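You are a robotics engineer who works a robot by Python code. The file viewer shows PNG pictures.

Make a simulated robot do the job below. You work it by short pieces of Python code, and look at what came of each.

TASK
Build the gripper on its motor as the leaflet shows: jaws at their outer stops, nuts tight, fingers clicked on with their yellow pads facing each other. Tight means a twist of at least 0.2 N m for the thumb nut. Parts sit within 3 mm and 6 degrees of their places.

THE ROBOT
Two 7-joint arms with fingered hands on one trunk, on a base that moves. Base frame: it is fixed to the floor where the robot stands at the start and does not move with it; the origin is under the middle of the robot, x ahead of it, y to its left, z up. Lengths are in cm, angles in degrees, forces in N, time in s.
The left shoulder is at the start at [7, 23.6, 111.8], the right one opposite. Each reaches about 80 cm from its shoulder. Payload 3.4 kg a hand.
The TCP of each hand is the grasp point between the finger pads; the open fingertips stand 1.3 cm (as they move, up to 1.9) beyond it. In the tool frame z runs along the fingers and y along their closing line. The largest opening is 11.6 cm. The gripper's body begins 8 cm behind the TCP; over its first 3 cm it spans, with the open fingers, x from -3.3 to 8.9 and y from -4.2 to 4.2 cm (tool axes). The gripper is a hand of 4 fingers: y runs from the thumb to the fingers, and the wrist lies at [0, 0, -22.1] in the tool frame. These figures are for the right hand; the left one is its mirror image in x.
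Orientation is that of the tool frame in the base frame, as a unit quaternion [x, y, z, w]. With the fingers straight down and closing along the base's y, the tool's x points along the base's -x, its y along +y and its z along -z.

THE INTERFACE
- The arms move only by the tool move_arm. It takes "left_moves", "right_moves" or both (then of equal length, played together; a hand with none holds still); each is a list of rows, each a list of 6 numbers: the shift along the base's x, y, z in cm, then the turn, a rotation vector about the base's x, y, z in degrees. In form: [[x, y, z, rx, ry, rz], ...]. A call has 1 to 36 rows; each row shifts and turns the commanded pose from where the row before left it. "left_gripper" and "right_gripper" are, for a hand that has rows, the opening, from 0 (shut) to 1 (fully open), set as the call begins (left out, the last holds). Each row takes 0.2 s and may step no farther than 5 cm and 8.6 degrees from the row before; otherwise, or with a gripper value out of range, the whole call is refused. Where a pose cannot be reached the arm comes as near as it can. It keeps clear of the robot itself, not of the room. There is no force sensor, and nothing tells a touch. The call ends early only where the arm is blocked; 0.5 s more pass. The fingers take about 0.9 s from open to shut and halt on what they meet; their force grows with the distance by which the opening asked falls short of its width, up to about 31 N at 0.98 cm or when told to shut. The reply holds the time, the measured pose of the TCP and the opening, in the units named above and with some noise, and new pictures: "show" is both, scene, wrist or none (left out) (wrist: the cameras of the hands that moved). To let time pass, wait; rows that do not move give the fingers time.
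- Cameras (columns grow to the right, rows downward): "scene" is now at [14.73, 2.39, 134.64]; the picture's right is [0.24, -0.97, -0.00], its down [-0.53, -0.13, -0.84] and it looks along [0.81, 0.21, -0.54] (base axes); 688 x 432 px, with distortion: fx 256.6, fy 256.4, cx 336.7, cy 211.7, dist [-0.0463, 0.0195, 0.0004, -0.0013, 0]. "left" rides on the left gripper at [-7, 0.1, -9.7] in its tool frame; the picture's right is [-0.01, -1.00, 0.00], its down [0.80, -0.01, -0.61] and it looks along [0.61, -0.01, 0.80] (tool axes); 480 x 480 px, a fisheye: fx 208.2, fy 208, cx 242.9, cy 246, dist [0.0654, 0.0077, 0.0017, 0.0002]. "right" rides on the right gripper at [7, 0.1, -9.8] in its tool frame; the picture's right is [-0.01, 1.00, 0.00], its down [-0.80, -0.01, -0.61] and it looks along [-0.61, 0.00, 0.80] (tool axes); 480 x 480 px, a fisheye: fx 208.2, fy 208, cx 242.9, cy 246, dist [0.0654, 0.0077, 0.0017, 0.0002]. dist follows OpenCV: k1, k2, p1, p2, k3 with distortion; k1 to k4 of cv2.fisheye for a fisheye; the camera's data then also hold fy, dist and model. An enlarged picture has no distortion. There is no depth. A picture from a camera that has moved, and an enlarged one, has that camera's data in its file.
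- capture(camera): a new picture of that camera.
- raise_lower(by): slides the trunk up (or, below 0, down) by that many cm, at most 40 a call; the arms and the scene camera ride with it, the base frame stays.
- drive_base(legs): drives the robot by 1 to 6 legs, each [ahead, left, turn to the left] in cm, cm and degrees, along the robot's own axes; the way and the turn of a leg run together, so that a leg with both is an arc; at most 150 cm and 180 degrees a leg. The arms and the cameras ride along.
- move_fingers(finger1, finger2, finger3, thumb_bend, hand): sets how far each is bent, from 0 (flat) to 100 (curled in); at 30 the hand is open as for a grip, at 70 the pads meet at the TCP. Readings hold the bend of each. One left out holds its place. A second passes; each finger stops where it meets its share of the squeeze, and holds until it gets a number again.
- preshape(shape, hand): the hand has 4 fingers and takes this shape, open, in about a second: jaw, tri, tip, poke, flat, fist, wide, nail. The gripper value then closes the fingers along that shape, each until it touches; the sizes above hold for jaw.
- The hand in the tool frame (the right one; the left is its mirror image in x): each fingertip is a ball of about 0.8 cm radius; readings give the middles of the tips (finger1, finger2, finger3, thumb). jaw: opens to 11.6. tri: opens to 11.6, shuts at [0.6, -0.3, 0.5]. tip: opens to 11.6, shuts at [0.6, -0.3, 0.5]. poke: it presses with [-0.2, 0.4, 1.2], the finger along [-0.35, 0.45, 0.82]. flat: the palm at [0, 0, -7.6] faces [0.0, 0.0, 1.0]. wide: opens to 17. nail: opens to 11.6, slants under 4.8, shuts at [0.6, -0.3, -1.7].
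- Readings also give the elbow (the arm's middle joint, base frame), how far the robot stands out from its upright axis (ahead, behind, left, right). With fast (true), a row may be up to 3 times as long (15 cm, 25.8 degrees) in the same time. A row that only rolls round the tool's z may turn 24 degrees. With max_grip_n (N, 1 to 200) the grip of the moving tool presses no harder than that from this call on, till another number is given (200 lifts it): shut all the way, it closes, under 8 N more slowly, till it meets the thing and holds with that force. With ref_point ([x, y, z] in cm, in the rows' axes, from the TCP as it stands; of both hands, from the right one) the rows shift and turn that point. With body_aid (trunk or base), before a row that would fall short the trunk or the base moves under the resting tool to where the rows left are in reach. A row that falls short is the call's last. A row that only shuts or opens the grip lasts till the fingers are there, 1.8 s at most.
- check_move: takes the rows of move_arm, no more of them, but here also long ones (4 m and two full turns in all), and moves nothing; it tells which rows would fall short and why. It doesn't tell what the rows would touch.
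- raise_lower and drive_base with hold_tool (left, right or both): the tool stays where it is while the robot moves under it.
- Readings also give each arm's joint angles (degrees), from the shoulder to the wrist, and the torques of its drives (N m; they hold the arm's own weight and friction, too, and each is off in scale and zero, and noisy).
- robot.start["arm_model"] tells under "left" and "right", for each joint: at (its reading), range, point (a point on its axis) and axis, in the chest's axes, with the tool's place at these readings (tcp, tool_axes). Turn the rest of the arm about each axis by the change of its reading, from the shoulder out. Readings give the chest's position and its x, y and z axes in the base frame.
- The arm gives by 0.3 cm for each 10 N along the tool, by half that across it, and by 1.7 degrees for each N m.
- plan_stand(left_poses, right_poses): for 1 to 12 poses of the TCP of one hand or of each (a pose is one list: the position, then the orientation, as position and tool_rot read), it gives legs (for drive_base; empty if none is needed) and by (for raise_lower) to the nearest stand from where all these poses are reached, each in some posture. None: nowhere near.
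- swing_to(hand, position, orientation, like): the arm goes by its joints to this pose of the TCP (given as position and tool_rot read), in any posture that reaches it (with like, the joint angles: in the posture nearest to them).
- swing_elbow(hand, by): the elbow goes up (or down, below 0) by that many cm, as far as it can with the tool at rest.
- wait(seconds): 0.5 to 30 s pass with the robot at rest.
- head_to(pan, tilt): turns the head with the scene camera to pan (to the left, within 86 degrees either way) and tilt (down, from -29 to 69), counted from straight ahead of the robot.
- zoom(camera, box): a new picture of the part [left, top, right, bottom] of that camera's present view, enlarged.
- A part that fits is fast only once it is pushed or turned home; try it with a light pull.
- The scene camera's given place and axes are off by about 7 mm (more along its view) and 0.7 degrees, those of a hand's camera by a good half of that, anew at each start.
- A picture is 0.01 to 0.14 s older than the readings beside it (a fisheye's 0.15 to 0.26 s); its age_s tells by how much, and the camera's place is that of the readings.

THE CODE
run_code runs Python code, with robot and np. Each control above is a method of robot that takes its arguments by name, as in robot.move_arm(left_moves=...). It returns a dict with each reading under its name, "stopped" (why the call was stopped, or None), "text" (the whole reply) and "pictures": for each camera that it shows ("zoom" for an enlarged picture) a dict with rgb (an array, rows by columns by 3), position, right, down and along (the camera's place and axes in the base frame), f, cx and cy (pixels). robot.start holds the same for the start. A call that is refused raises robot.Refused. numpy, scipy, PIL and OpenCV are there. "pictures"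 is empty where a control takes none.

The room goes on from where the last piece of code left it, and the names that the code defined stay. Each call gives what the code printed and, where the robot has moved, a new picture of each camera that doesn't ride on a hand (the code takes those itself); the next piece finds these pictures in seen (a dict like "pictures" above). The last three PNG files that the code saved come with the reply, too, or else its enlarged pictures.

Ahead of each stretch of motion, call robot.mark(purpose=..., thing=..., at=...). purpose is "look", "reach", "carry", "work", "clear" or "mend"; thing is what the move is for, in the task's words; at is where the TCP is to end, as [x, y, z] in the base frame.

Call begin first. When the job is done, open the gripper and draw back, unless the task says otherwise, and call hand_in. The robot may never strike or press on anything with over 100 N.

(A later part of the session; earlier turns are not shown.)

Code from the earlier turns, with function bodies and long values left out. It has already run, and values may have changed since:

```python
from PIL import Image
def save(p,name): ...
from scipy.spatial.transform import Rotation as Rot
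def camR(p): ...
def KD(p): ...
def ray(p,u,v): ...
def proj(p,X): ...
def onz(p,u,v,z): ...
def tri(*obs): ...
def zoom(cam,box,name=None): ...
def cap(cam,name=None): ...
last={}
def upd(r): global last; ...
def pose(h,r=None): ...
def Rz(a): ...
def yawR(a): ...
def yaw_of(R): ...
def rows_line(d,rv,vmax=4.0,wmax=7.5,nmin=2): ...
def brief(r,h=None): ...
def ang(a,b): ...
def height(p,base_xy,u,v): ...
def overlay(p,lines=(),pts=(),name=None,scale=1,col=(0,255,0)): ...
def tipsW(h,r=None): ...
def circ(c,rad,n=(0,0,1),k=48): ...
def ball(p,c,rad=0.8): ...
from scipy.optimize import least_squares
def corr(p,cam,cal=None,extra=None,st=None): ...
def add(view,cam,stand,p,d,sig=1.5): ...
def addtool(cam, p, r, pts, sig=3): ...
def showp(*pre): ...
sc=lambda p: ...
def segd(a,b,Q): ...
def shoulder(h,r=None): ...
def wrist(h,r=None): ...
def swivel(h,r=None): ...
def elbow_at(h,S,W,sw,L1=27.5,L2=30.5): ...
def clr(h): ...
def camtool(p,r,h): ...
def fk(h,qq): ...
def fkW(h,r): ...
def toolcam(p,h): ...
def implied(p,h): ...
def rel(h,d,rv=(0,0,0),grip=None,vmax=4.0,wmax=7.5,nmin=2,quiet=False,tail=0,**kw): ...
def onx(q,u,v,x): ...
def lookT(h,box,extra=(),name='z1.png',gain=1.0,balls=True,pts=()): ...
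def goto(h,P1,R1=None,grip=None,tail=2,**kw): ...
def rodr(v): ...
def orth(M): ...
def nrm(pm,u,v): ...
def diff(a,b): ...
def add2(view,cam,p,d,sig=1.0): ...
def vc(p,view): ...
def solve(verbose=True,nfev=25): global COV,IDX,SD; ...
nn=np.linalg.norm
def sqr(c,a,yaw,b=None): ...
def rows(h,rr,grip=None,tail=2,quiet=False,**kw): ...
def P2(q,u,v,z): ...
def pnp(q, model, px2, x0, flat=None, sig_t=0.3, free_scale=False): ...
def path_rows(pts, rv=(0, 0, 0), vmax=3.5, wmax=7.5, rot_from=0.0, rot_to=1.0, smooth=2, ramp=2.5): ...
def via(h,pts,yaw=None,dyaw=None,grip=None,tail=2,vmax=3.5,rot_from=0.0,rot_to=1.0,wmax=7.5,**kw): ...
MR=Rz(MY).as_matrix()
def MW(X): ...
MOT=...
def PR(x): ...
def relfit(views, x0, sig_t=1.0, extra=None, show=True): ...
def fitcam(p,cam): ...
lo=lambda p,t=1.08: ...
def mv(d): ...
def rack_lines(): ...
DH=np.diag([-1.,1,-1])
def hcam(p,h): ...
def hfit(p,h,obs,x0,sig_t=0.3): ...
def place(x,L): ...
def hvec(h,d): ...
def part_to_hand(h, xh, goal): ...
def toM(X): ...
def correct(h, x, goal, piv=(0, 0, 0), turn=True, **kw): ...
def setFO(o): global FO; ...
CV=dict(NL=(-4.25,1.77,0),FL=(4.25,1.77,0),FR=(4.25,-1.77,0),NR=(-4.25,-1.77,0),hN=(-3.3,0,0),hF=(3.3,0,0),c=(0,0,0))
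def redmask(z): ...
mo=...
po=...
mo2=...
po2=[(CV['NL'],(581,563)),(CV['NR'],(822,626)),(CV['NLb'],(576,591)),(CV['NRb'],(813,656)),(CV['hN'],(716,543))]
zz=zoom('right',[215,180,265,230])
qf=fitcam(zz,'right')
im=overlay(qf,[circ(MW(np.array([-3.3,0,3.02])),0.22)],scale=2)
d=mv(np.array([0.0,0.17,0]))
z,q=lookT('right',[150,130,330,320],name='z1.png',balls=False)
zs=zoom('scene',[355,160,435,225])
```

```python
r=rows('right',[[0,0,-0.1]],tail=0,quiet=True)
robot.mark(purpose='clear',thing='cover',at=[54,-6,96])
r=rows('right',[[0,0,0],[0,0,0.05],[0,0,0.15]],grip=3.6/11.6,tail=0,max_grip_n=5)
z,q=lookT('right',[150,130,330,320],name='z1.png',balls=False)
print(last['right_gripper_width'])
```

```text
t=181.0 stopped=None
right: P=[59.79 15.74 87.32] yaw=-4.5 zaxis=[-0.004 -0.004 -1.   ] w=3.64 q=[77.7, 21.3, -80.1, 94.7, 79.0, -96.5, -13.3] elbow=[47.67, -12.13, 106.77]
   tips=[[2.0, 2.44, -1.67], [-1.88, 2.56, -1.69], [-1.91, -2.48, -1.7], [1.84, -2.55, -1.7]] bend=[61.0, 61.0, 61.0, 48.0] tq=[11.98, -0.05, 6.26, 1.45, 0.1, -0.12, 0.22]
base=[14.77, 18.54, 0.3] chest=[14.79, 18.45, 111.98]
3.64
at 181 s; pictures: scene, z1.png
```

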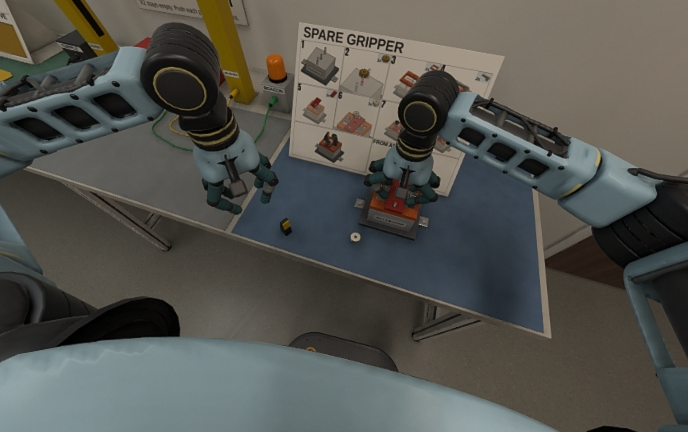

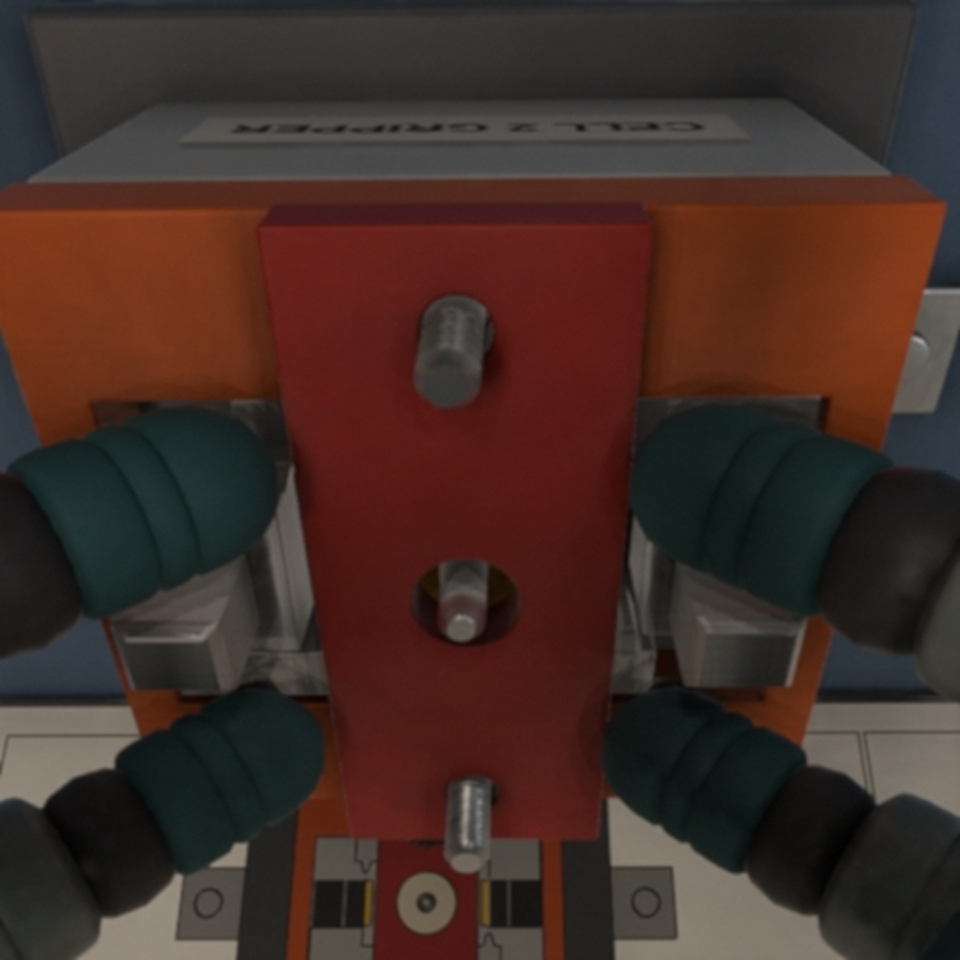

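```python
r=via('right',[[59.8,15.7,92.5],[58,8,95],[54,-9,96]],yaw=45,rot_from=0.2,vmax=3.5,tail=1)
zs=zoom('scene',[355,160,435,225]); qs=corr(zs,'scene')
cvl=[MW(np.array(CV[k])+[0,0,1.85]) for k in ('NL','FL','FR','NR','NL')]
overlay(qs,[cvl],name='z2.png',scale=2)
zb=zoom('scene',[340,225,372,250]); qb=corr(zb,'scene')
overlay(qb,[circ(np.array([51,22.3,81.8]),1.025)],name='z1.png',scale=2)
```

```text
t=184.6 stopped=None
right: P=[54.28 -8.93 95.8 ] yaw=45.3 zaxis=[-0.002 -0.005 -1.   ] w=3.62 q=[84.1, 71.5, -71.2, 122.1, 95.3, -102.4, -83.9] elbow=[33.26, -30.09, 111.24]
   tips=[[2.0, 2.44, -1.67], [-1.82, 2.55, -1.57], [-1.91, -2.48, -1.7], [1.84, -2.55, -1.7]] bend=[61.0, 61.0, 61.0, 48.0] tq=[7.09, 0.54, 5.59, -0.26, -0.03, -0.06, 0.23]
base=[14.77, 18.53, 0.3] chest=[14.86, 18.29, 111.54]
at 185 s; pictures: scene, z2.png, z1.png
```

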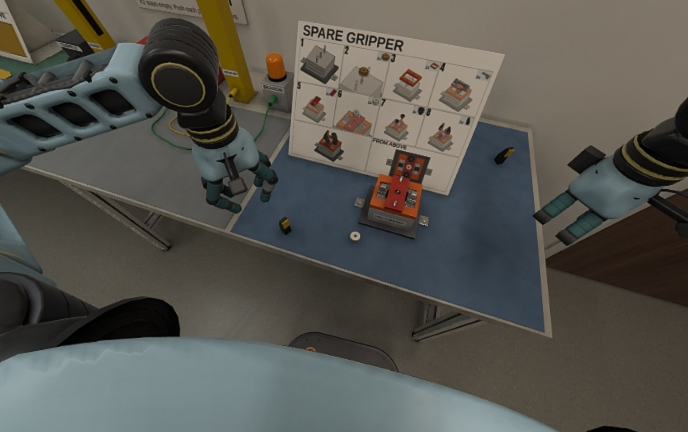

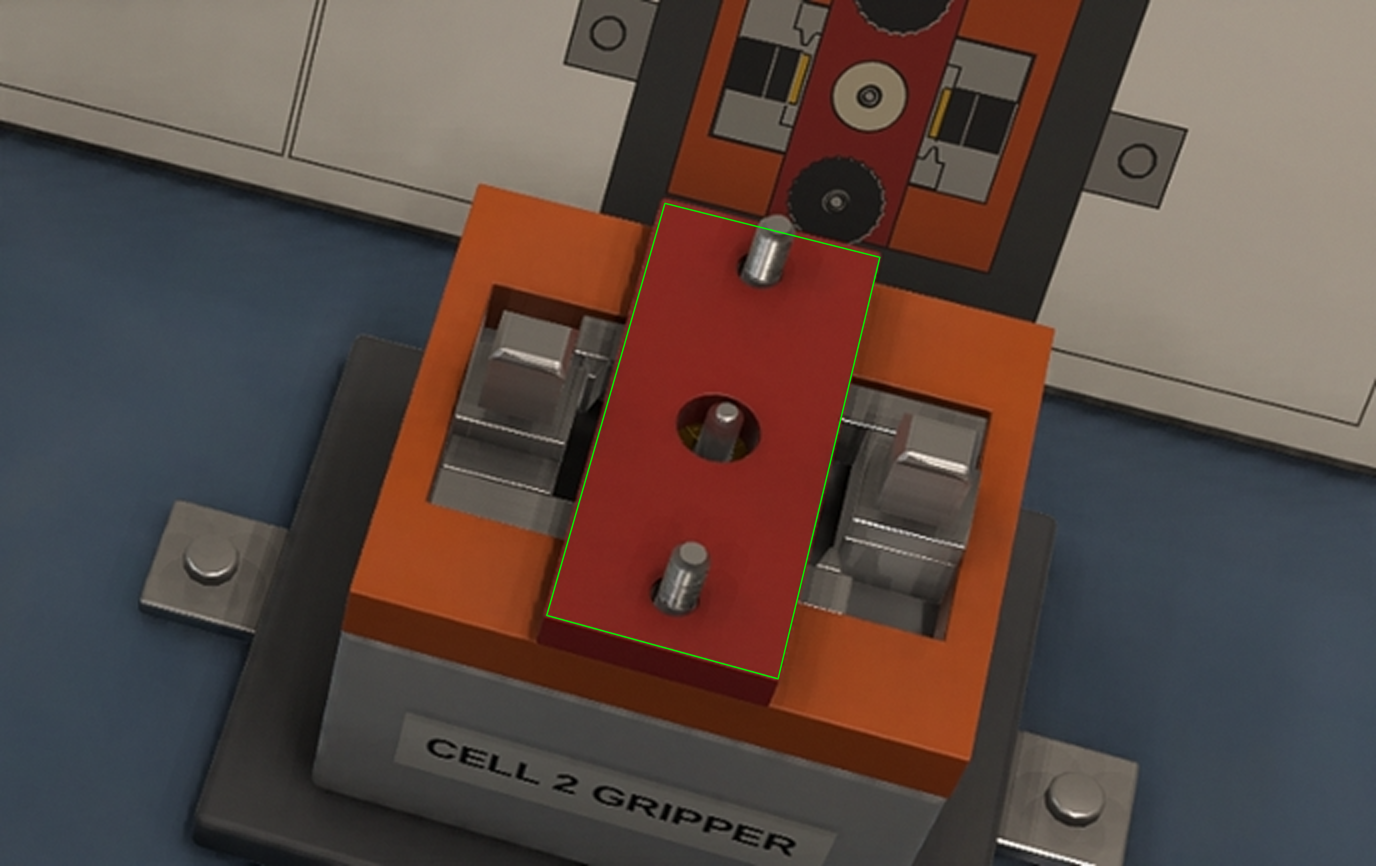

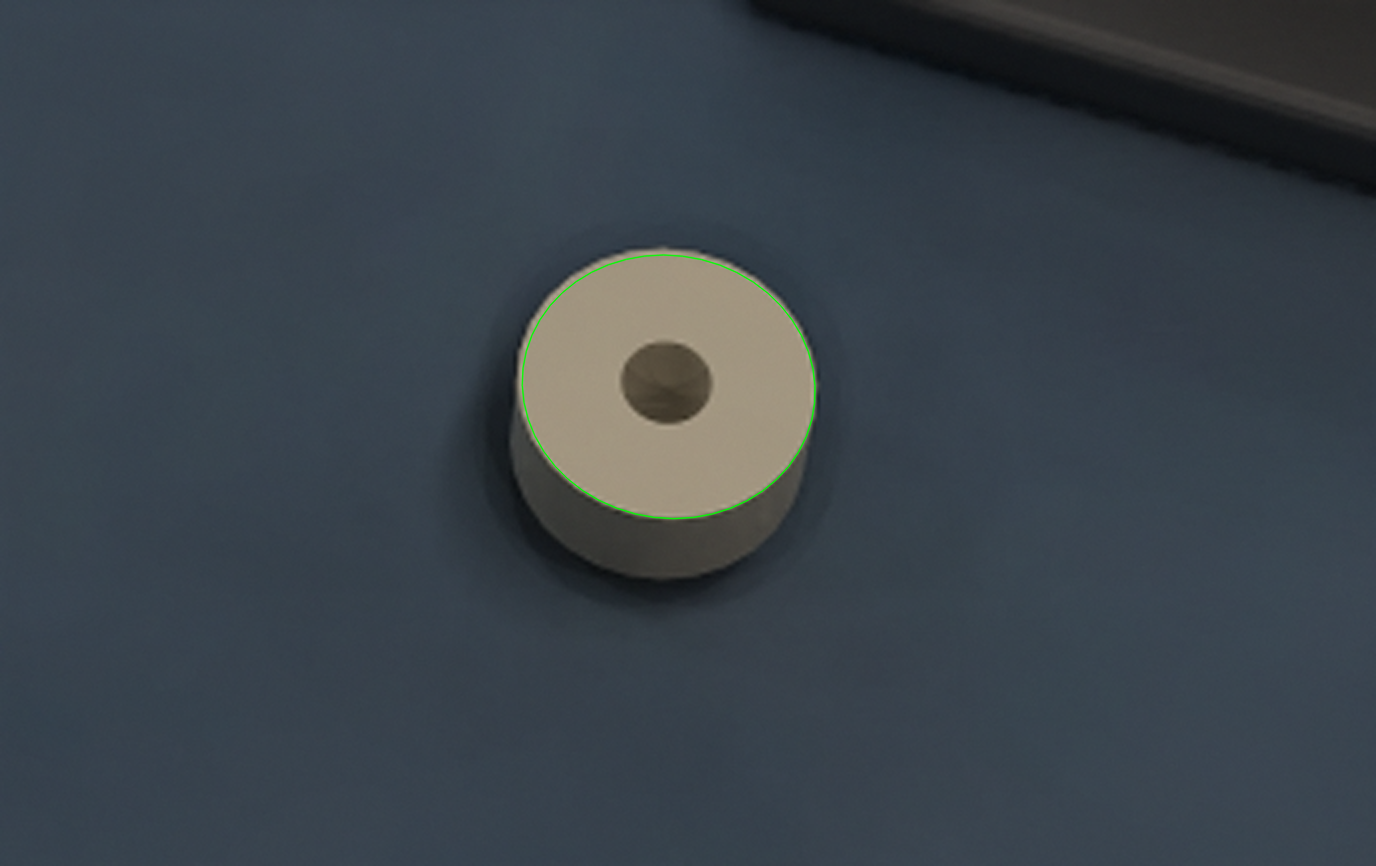

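```python
BU=np.array([51.0,22.3,81.8]); yb=-49.5
ex=np.array([np.cos(np.radians(yb)),np.sin(np.radians(yb)),0])
T=BU-1.9*ex; T[2]=84.4
robot.mark(purpose='reach',thing='white bush',at=[float(T[0]),float(T[1]),82.0])
r=via('left',[[49,30,93.5],[T[0],T[1],90],T],yaw=yb,rot_to=0.75,vmax=3.5,grip=3.4/11.6,tail=3)
z,q=lookT('left',[170,150,310,290],name='z1.png')
zb=zoom('scene',[325,205,385,255]); overlay(corr(zb,'scene'),name='z2.png',scale=2)
```

```text
t=188.8 stopped=None
left: P=[49.75 23.96 84.44] yaw=-49.5 zaxis=[ 0.003  0.001 -1.   ] w=3.43 q=[74.5, 31.3, -85.6, 120.1, 76.5, -93.5, 127.9] elbow=[45.51, 53.84, 105.62]
   tips=[[-1.93, 2.52, 0.53], [1.91, 2.44, 0.45], [1.84, -2.43, 0.51], [-1.88, -2.49, 0.46]] bend=[59.0, 59.0, 58.0, 58.0] tq=[10.67, 0.37, 6.36, 1.12, -0.06, 0.04, -0.1]
base=[14.77, 18.53, 0.3] chest=[14.88, 18.29, 111.93]
at 189 s; pictures: scene, z1.png, z2.png
```

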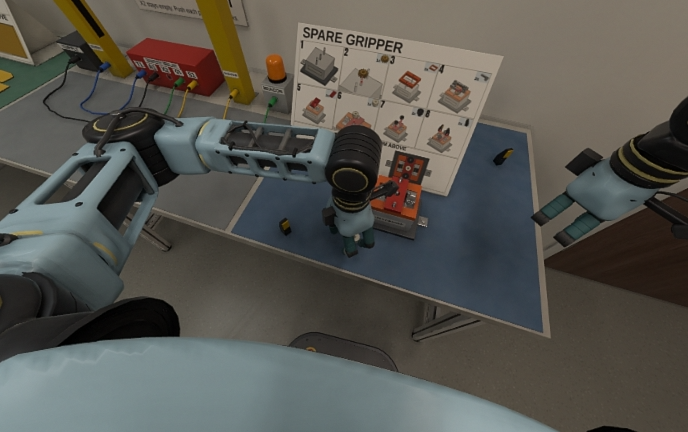

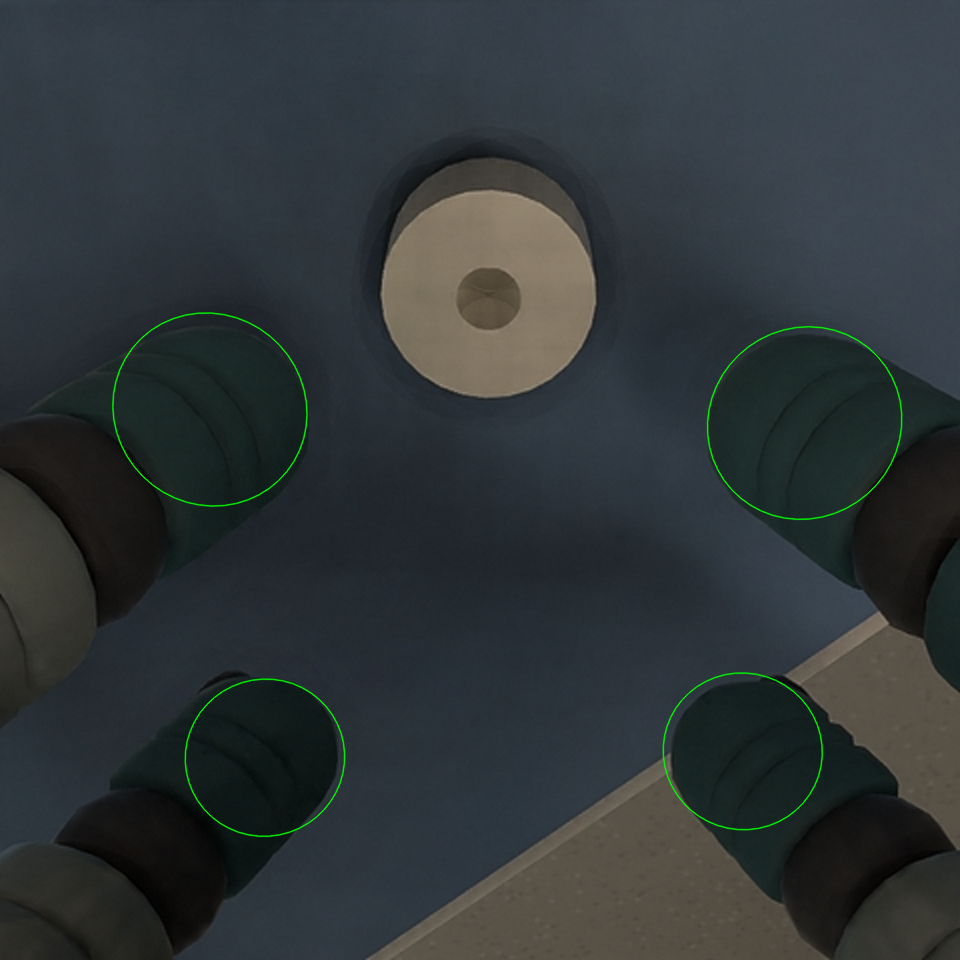

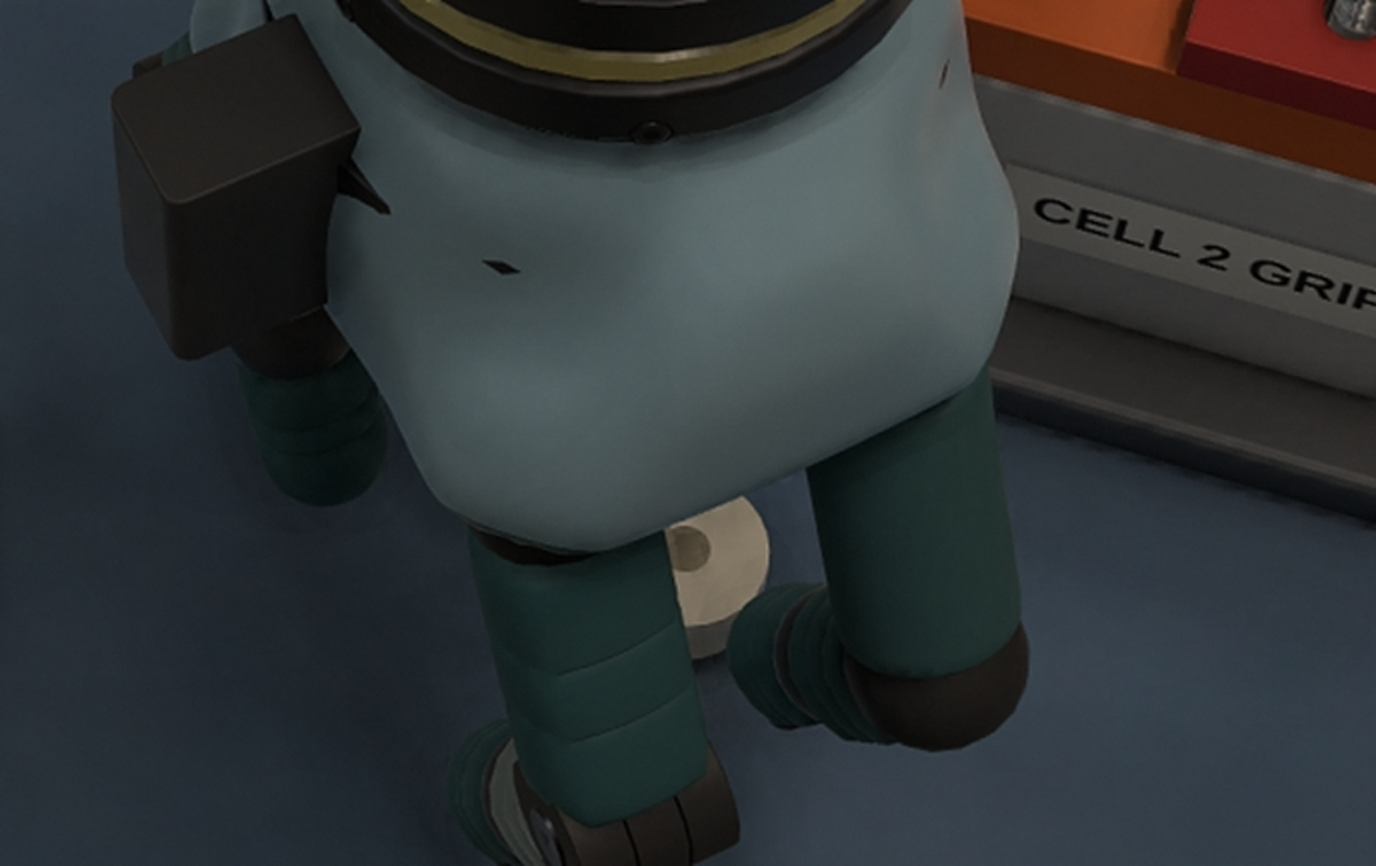

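```python
def cfit(q,pix,r,x0,zprior=None,rfree=False):
    # level circle of radius r whose outline passes the 2x pixels; result: centre (and radius)
    pix=np.array(pix,float)
    def f(x):
        rr=x[3] if rfree else r
        e=[(nn(P2(q,u,v,x[2])[:2]-x[:2])-rr)/0.01 for u,v in pix]
        if zprior is not None: e.append((x[2]-zprior[0])/zprior[1])
        return e
    s=least_squares(f,list(x0)+([r] if rfree else [])); return s.x,np.round(s.fun,1)
qh=hcam(z,'left'); pix=[(381,293),(597,297),(490,189),(489,398)]
print(cfit(qh,pix,1.04,[1.9,0,-2.5]))
for zz in (-2.3,-2.5,-2.7): print(zz,cfit(qh,pix,1.04,[1.9,0,-2.5],zprior=(zz,0.001),rfree=True), P2(qh,489,299,zz))
print(cfit(corr(z,'left'),pix,1.04,[51,22,81.8]))
```

```text
(array([ 2.112,  0.179, -2.568]), array([-0.1, -0.1,  0.1,  0.1]))
-2.3 (array([ 2.219,  0.178, -2.3  ,  1.017]), array([-0.1, -0.1,  0.1,  0.1,  0. ])) [ 2.217  0.178 -2.3  ]
-2.5 (array([ 2.139,  0.179, -2.5  ,  1.034]), array([-0.1, -0.1,  0.1,  0.1,  0. ])) [ 2.137  0.179 -2.5  ]
-2.7 (array([ 2.059,  0.18 , -2.7  ,  1.051]), array([-0.1, -0.1,  0.1,  0.1,  0. ])) [ 2.057  0.18  -2.7  ]
(array([51.195, 22.343, 81.965]), array([-0.1, -0.1,  0.1,  0.1]))
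at 189 s; pictures: none, as the robot has not moved
```

```python
d=hvec('left',[0.22,0.18,0])
r=rows('left',[[d[0]*.6,d[1]*.6,-0.5],[d[0]*.4,d[1]*.4,-0.8],[0,0,-0.7],[0,0,-0.4]],tail=3)
z,q=lookT('left',[170,150,310,290],name='z1.png')
zb=zoom('scene',[335,220,380,260]); overlay(corr(zb,'scene'),name='z2.png',scale=2)
```

```text
t=190.3 stopped=None
left: P=[50.12 23.69 81.96] yaw=-49.5 zaxis=[ 0.003  0.001 -1.   ] w=3.43 q=[72.2, 30.9, -87.7, 118.1, 73.1, -91.2, 126.8] elbow=[44.69, 53.71, 104.43]
   tips=[[-1.93, 2.52, 0.53], [1.91, 2.44, 0.45], [1.84, -2.43, 0.51], [-1.88, -2.49, 0.46]] bend=[59.0, 59.0, 58.0, 58.0] tq=[11.0, -0.15, 6.4, 1.78, -0.01, -0.01, -0.05]
base=[14.77, 18.53, 0.3] chest=[14.88, 18.3, 111.93]
at 190 s; pictures: scene, z1.png, z2.png
```

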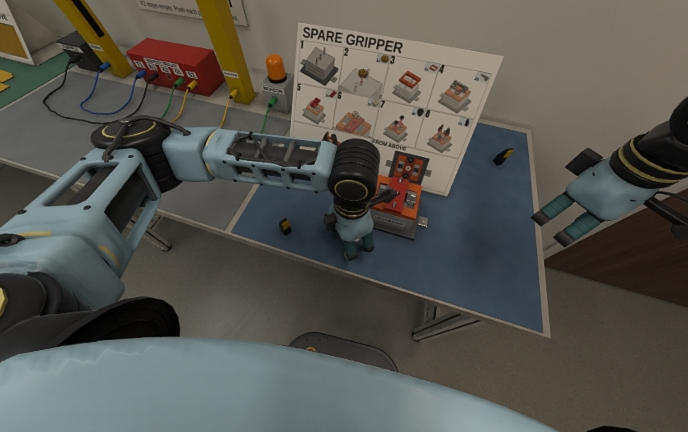

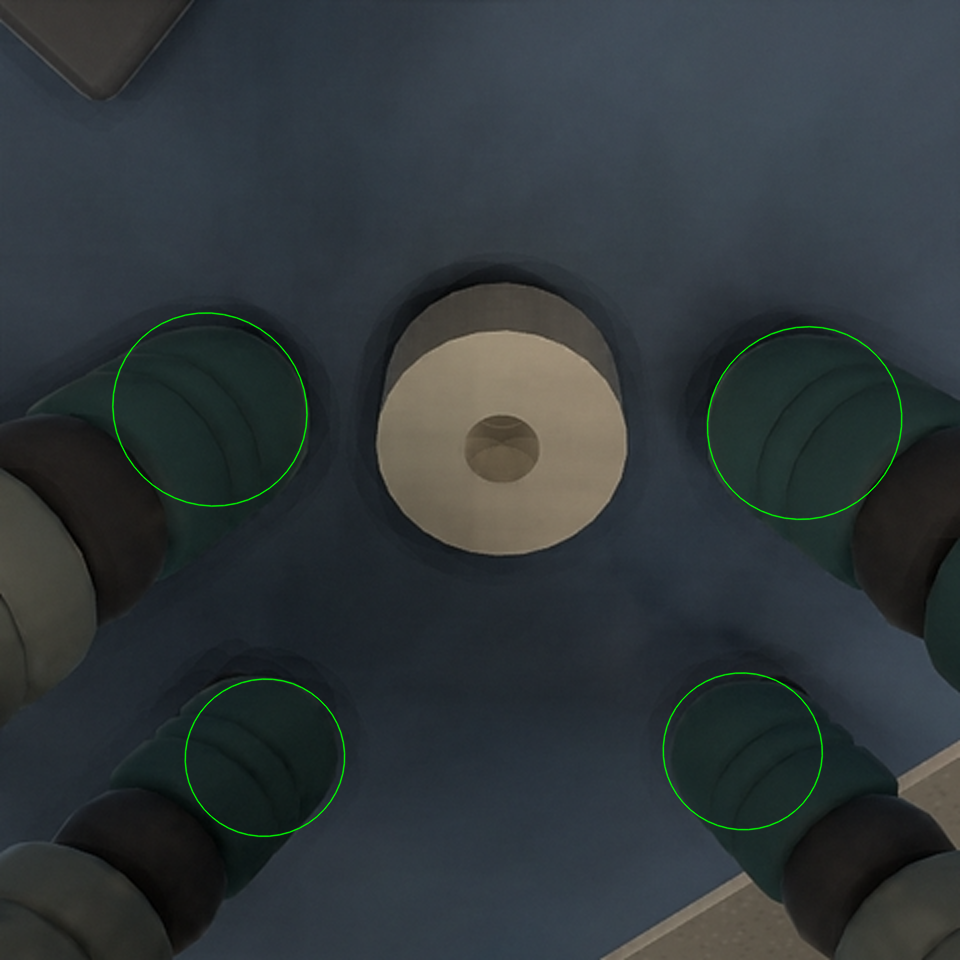

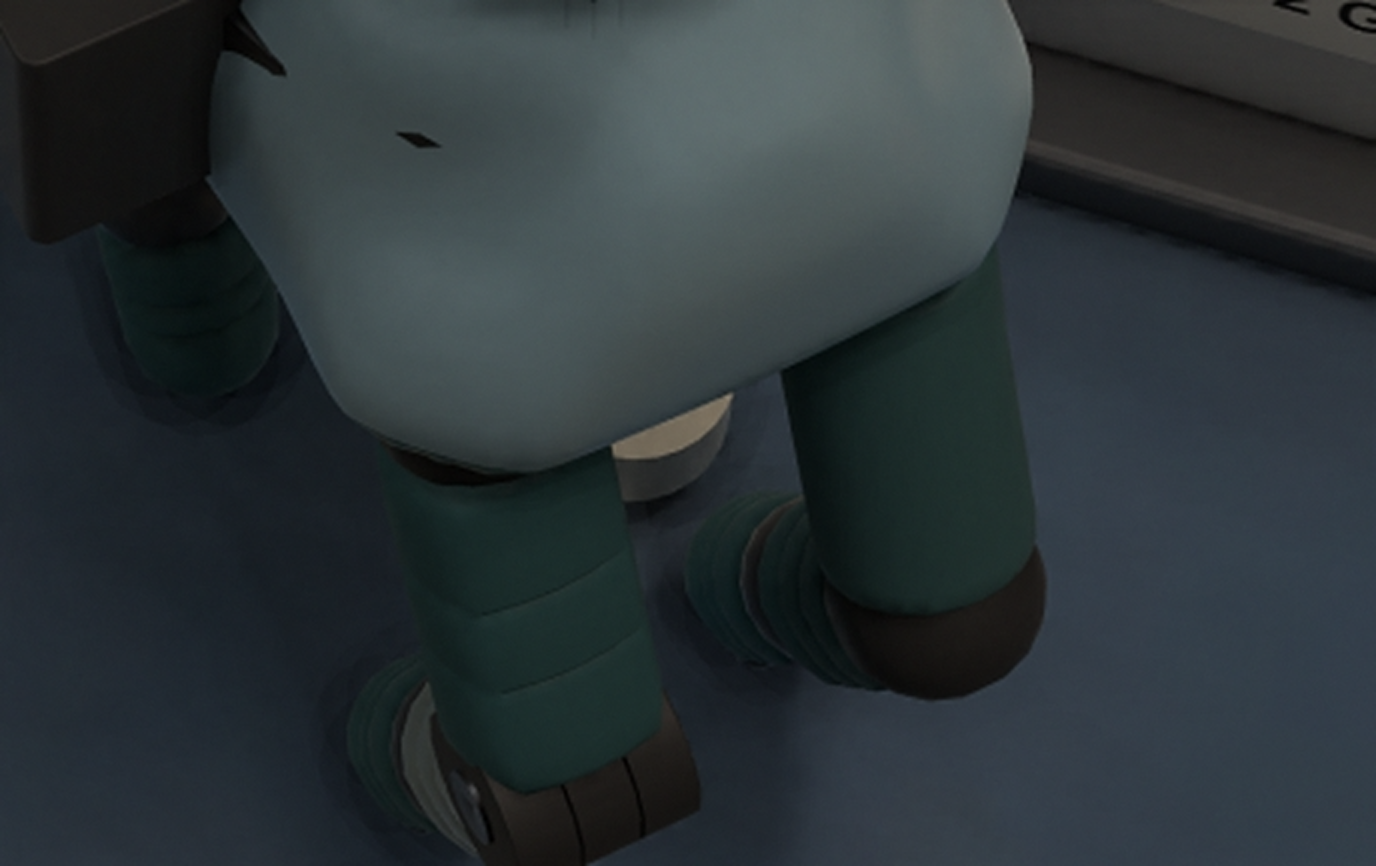

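```python
qh=hcam(z,'left'); pix=[(376,442),(628,445),(503,330),(502,555)]
print(cfit(qh,pix,1.04,[1.9,0,-0.2]))
for zz in (0.1,-0.1,-0.3): 
    c,_=cfit(qh,pix,1.04,[1.9,0,-0.2],zprior=(zz,0.001),rfree=True)
    print(zz,c,[ (t,np.round(2*proj(qh,[c[:3]+[c[3],0,-t]])[0]+.5)) for t in (0.8,1.0,1.2)])
```

```text
(array([ 1.806,  0.056, -0.112]), array([ 0.2,  0.2, -0.2, -0.2]))
0.1 [1.92  0.057 0.1   1.017] [(0.8, array([503., 290.])), (1.0, array([503., 281.])), (1.2, array([503., 272.]))]
-0.1 [ 1.813  0.056 -0.1    1.039] [(0.8, array([503., 291.])), (1.0, array([503., 281.])), (1.2, array([503., 273.]))]
-0.3 [ 1.706  0.054 -0.3    1.06 ] [(0.8, array([503., 291.])), (1.0, array([503., 282.])), (1.2, array([503., 274.]))]
at 190 s; pictures: none, as the robot has not moved
```

```python
r=rows('left',[[0,0,0]],grip=0,tail=0,max_grip_n=5)
r=rows('left',[[0,0,0]],tail=1)
z,q=lookT('left',[170,150,310,290],name='z1.png')
```

```text
t=191.8 stopped=None
left: P=[50.12 23.69 81.96] yaw=-49.5 zaxis=[ 0.003  0.001 -1.   ] w=1.37 q=[72.2, 30.9, -87.7, 118.1, 73.1, -91.2, 126.8] elbow=[44.85, 53.94, 104.35]
   tips=[[-1.89, 1.71, 0.36], [1.95, 0.76, 0.56], [1.88, -0.82, 0.46], [-1.9, -1.93, 0.38]] bend=[64.0, 70.0, 70.0, 62.0] tq=[10.93, -0.53, 6.2, 1.39, 0.06, -0.06, -0.05]
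base=[14.77, 18.53, 0.3] chest=[14.88, 18.29, 111.93]
t=192.3 stopped=None
left: P=[50.12 23.69 81.96] yaw=-49.5 zaxis=[ 0.003  0.001 -1.   ] w=1.35 q=[72.2, 30.9, -87.7, 118.1, 73.1, -91.2, 126.8] elbow=[45.01, 53.64, 104.77]
   tips=[[-1.88, 1.46, 0.4], [1.86, 0.56, 0.36], [1.93, -0.6, 0.4], [-1.86, -1.74, 0.4]] bend=[65.0, 71.0, 71.0, 63.0] tq=[11.07, -0.41, 6.25, 1.48, -0.01, -0.05, -0.05]
base=[14.77, 18.53, 0.3] chest=[14.88, 18.29, 111.93]
at 192 s; pictures: scene, z1.png
```

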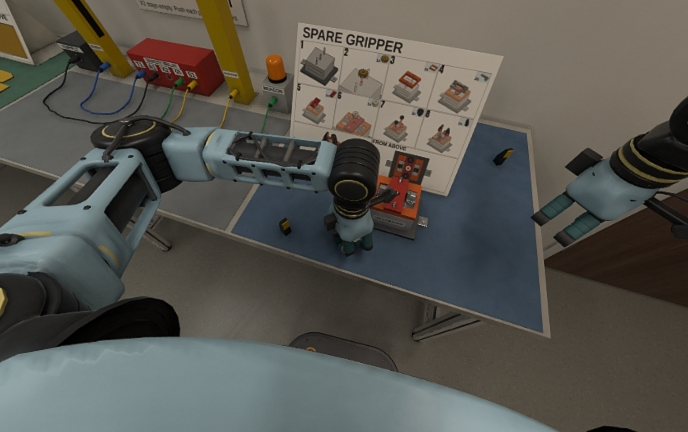

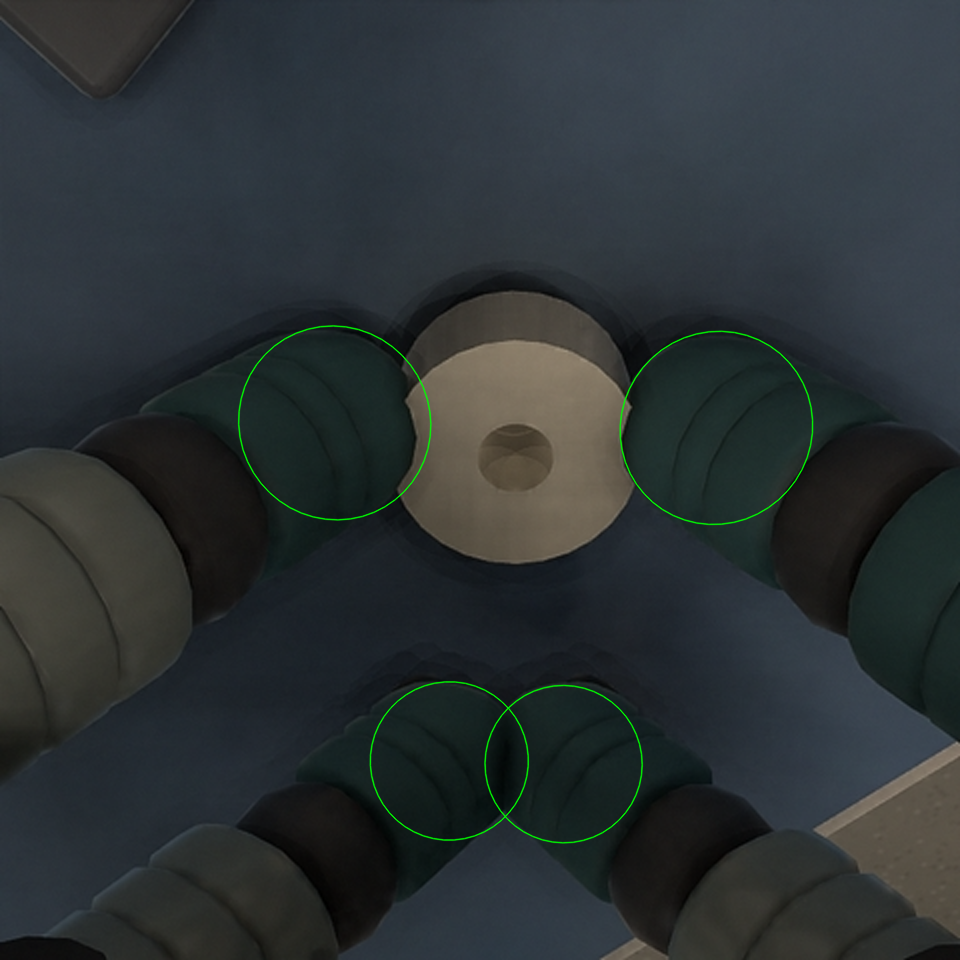

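```python
robot.mark(purpose='carry',thing='white bush',at=[58.8,17.1,89.0])
r=rows('left',[[0,0,0.4],[0,0,0.7],[0,0,0.6]],tail=2)
z,q=lookT('left',[170,150,310,290],name='z1.png',balls=False)
```

```text
t=193.4 stopped=None
left: P=[50.02 23.57 83.8 ] yaw=-49.5 zaxis=[ 0.003  0.001 -1.   ] w=1.27 q=[73.5, 30.7, -86.0, 118.9, 75.1, -93.0, 127.4] elbow=[45.32, 53.73, 105.03]
   tips=[[-1.93, 1.56, 0.33], [1.86, 0.56, 0.36], [1.93, -0.6, 0.4], [-1.86, -1.74, 0.4]] bend=[65.0, 71.0, 71.0, 63.0] tq=[11.49, 0.37, 6.26, 1.19, 0.02, -0.1, -0.08]
base=[14.77, 18.53, 0.3] chest=[14.88, 18.29, 111.93]
at 193 s; pictures: scene, z1.png
```

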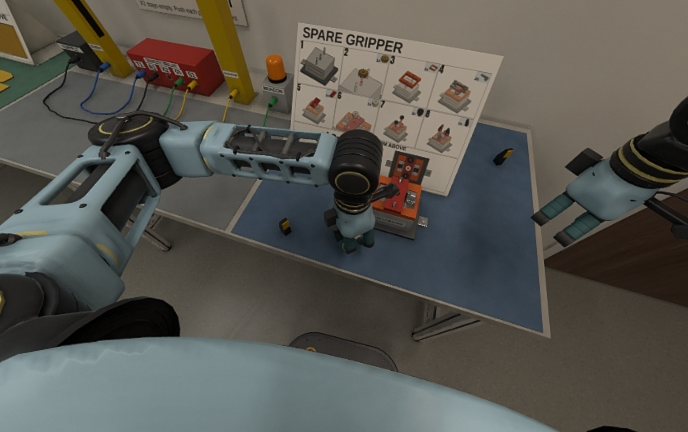

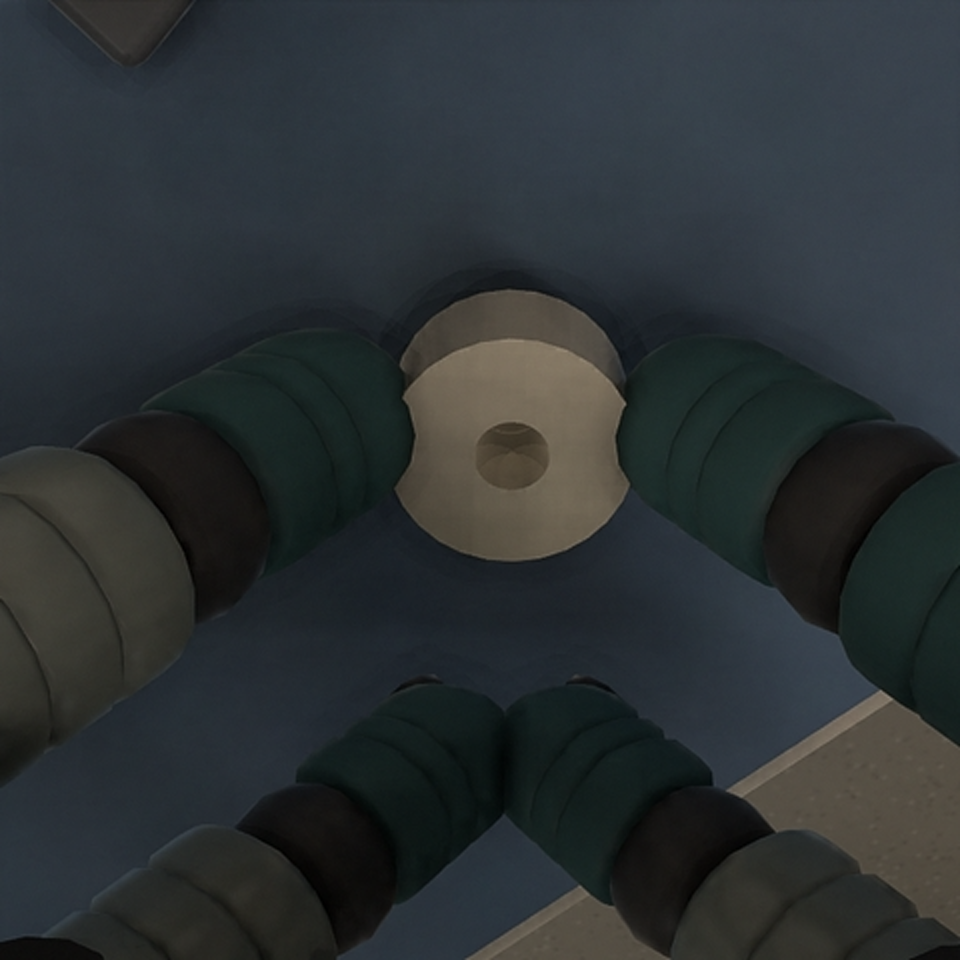

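```python
qh=hcam(z,'left'); pix=[(513,338),(513,561),(402,399),(396,485),(626,398),(629,485)]
c,res=cfit(qh,pix,1.04,[1.8,0,-0.1]); print(c,res, P2(qh,513,456,c[2]))
xb=np.array([c[0],c[1],c[2],0,0,45.0])
Pg,Rg=part_to_hand('left',xb,np.array([0,0,4.75,0,0,0.])); print(Pg,yaw_of(Rg))
P,R=pose('left')
pts=np.array([[P[0],P[1],91.5],[54.5,20.3,93.0],[Pg[0],Pg[1],92.5],Pg])
rr=path_rows(pts-P,(Rg*R.inv()).as_rotvec(degrees=True),vmax=2.0,ramp=4)
r=rows('left',rr,tail=3)
z,q=lookT('left',[150,110,330,290],name='z1.png',balls=False)
zs=zoom('scene',[355,160,435,225]); overlay(corr(zs,'scene'),name='z2.png',scale=2)
```

```text
[ 1.714 -0.039 -0.177] [-0.3  1.   0.2 -0.6  1.1 -1.5] [ 1.708 -0.037 -0.177]
[58.917 16.949 90.977] -49.50000000000001
t=196.9 stopped=None
left: P=[58.94 16.89 90.89] yaw=-49.5 zaxis=[-0.003 -0.001 -1.   ] w=1.26 q=[83.6, 12.6, -80.2, 89.8, 83.8, -98.3, 116.3] elbow=[48.4, 45.37, 109.06]
   tips=[[-1.93, 1.56, 0.33], [1.86, 0.56, 0.36], [1.93, -0.6, 0.4], [-1.86, -1.74, 0.4]] bend=[65.0, 71.0, 71.0, 63.0] tq=[13.28, 0.12, 7.07, 0.89, 0.0, -0.01, -0.06]
base=[14.77, 18.53, 0.3] chest=[14.69, 18.23, 111.52]
at 197 s; pictures: scene, z1.png, z2.png
```

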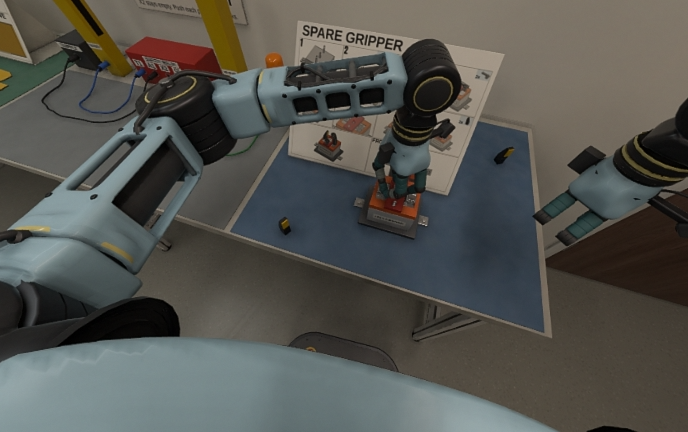

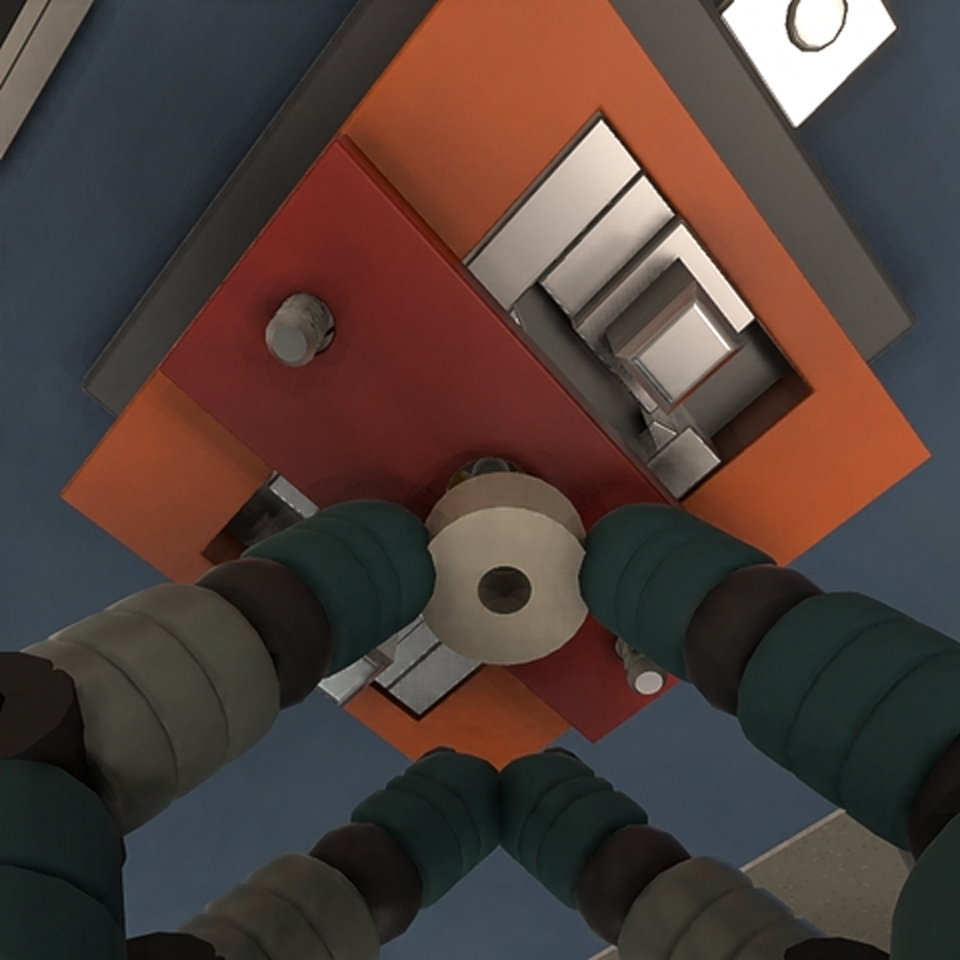

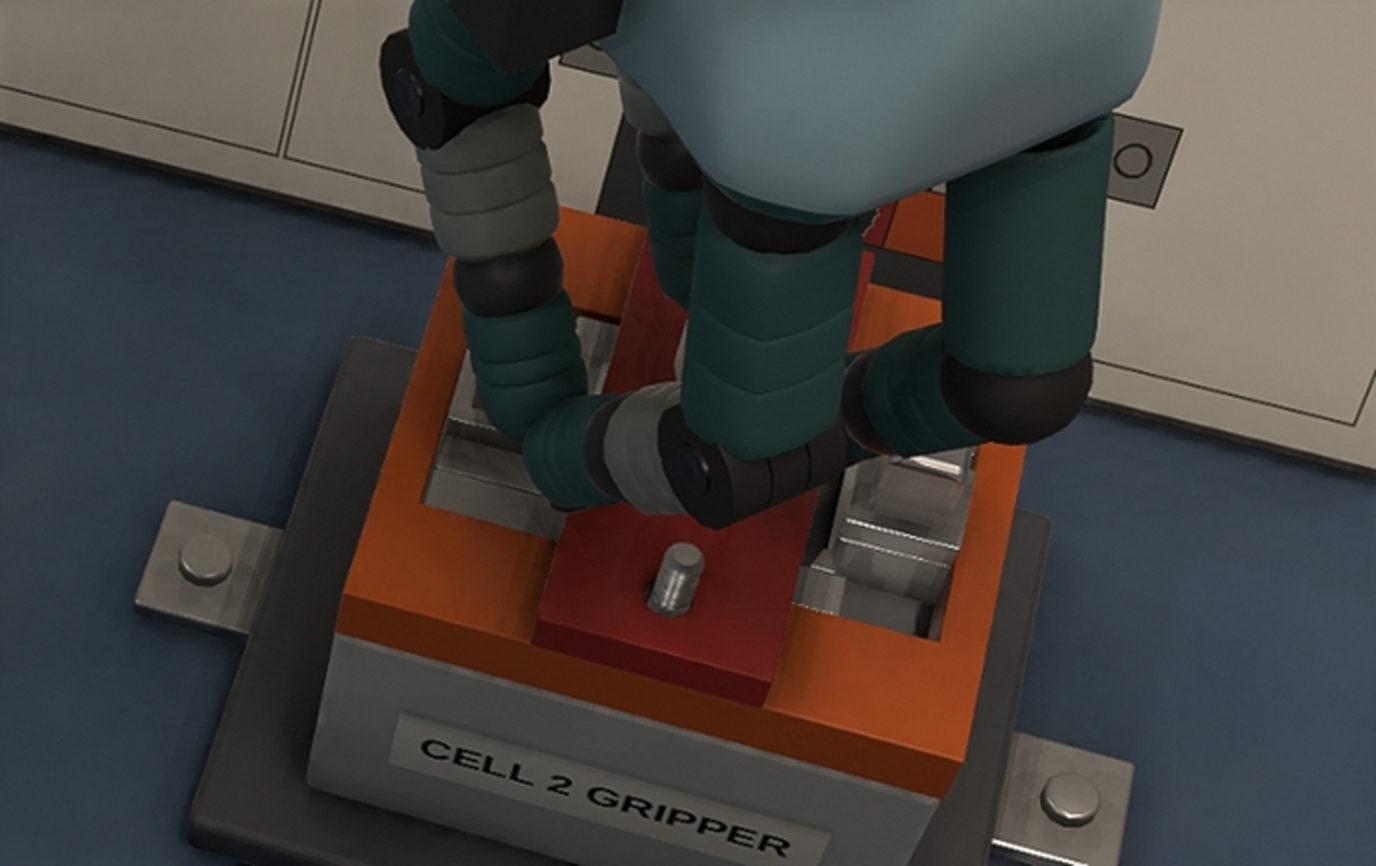

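```python
def mfit(z,h,obs,sig_t=0.3):
    # motor pose in the hand's level axes
    P,R=pose(h); Rh=R.as_matrix()@DH.T
    t0=Rh.T@(MW(np.zeros(3))-P); Rm=Rot.from_matrix(Rh.T@MR); e=Rm.as_euler('ZYX',degrees=True)
    x0=np.r_[t0,e[2],e[1],e[0]]; print('expected',x0)
    ob=[(MOT[o[0]] if isinstance(o[0],str) else o[0],o[1]) for o in obs]
    x=hfit(z,h,ob,x0,sig_t=sig_t); qh=hcam(z,h)
    print('res',np.round(2*proj(qh,[x[:3]+PR(x)@np.array(o[0],float) for o in ob])+.5-np.array([o[1] for o in ob])).astype(int).tolist())
    return x
CO=np.array([0,0.05,1.85])
for k in ('NL','FL','FR','NR'): MOT['c'+k]=tuple(np.array(CV[k])+CO)
obs=[('studF',(288,344)),('studN',(649,682)),('fFL',(62,496)),('fNR',(931,456)),('wFR',(602,108)),('wNR',(814,391)),('wFL',(203,553)),('wNL',(418,720)),('cFR',(338,138)),('cFL',(160,370)),('cNL',(595,743))]
xm=mfit(z,'left',obs)
qh=hcam(z,'left'); pix=[(505,506),(505,664),(427,548),(423,611),(584,548),(587,611)]
c,res=cfit(qh,pix,1.04,[1.8,0,-0.1],zprior=(-0.13,0.05)); print(c,res, P2(qh,505,590,c[2]))
print('bush top in motor axes',PR(xm).T@(c-xm[:3]))
S=lambda p:xm[:3]+PR(xm)@np.array(p,float)
zz=zoom('left',[215,185,275,245]); im=overlay(hcam(zz,'left'),[circ(S([0,0,1.85]),0.65),circ(S([0,0,2.33]),0.25),circ(c,1.04),circ(c-[0,0,1.0],1.04),circ(c-[0,0,1.8],0.6)],scale=2,name='z1.png')
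```

```text
expected [ 1.659 -0.005 -4.838  0.068 -0.147 45.042]
pose [ 1.75   0.115 -4.659 -0.113 -0.217 45.021] +- [0.012 0.009 0.024 0.21  0.226 0.108] rms 0.91
res [[2, -1], [4, 1], [1, 1], [0, 1], [-2, 3], [0, 2], [-1, 0], [1, 1], [-3, -1], [-1, -3], [-1, -3]]
[ 1.703 -0.032 -0.201] [-0.4  0.6  0.1 -1.5  0.2 -1.6 -1.4] [ 1.692 -0.03  -0.201]
bush top in motor axes [-0.12  -0.08   4.458]
at 197 s; pictures: z1.png
```

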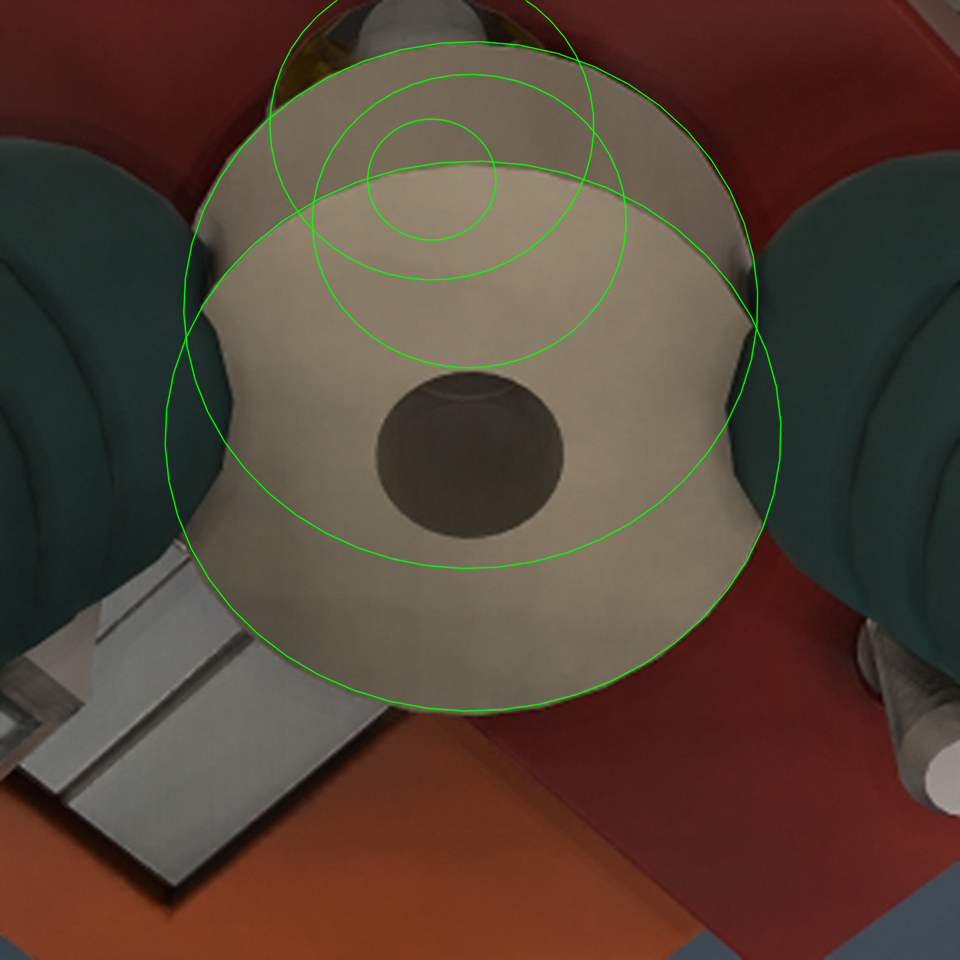

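```python
d=hvec('left',[0.02,0.17,0])
r=rows('left',[[d[0],d[1],-0.05],[0,0,-0.2],[0,0,-0.2],[0,0,-0.2]],tail=3)
z,q=lookT('left',[150,110,330,290],name='z1.png',balls=False)
zz=zoom('left',[215,185,275,245]); overlay(hcam(zz,'left'),[circ(c,1.04),circ(c-[0,0,1.0],1.04)],scale=2,name='z2.png')
```

```text
t=198.3 stopped=None
left: P=[59.03 17.07 90.25] yaw=-49.5 zaxis=[-0.003 -0.001 -1.   ] w=1.26 q=[83.0, 12.8, -80.6, 89.7, 83.1, -97.7, 115.9] elbow=[48.4, 45.56, 108.71]
   tips=[[-1.92, 1.49, 0.37], [1.86, 0.56, 0.36], [1.93, -0.6, 0.4], [-1.86, -1.74, 0.4]] bend=[65.0, 71.0, 71.0, 63.0] tq=[13.57, -0.64, 6.63, 0.96, 0.03, -0.01, -0.06]
base=[14.77, 18.53, 0.3] chest=[14.69, 18.23, 111.52]
at 198 s; pictures: scene, z1.png, z2.png
```

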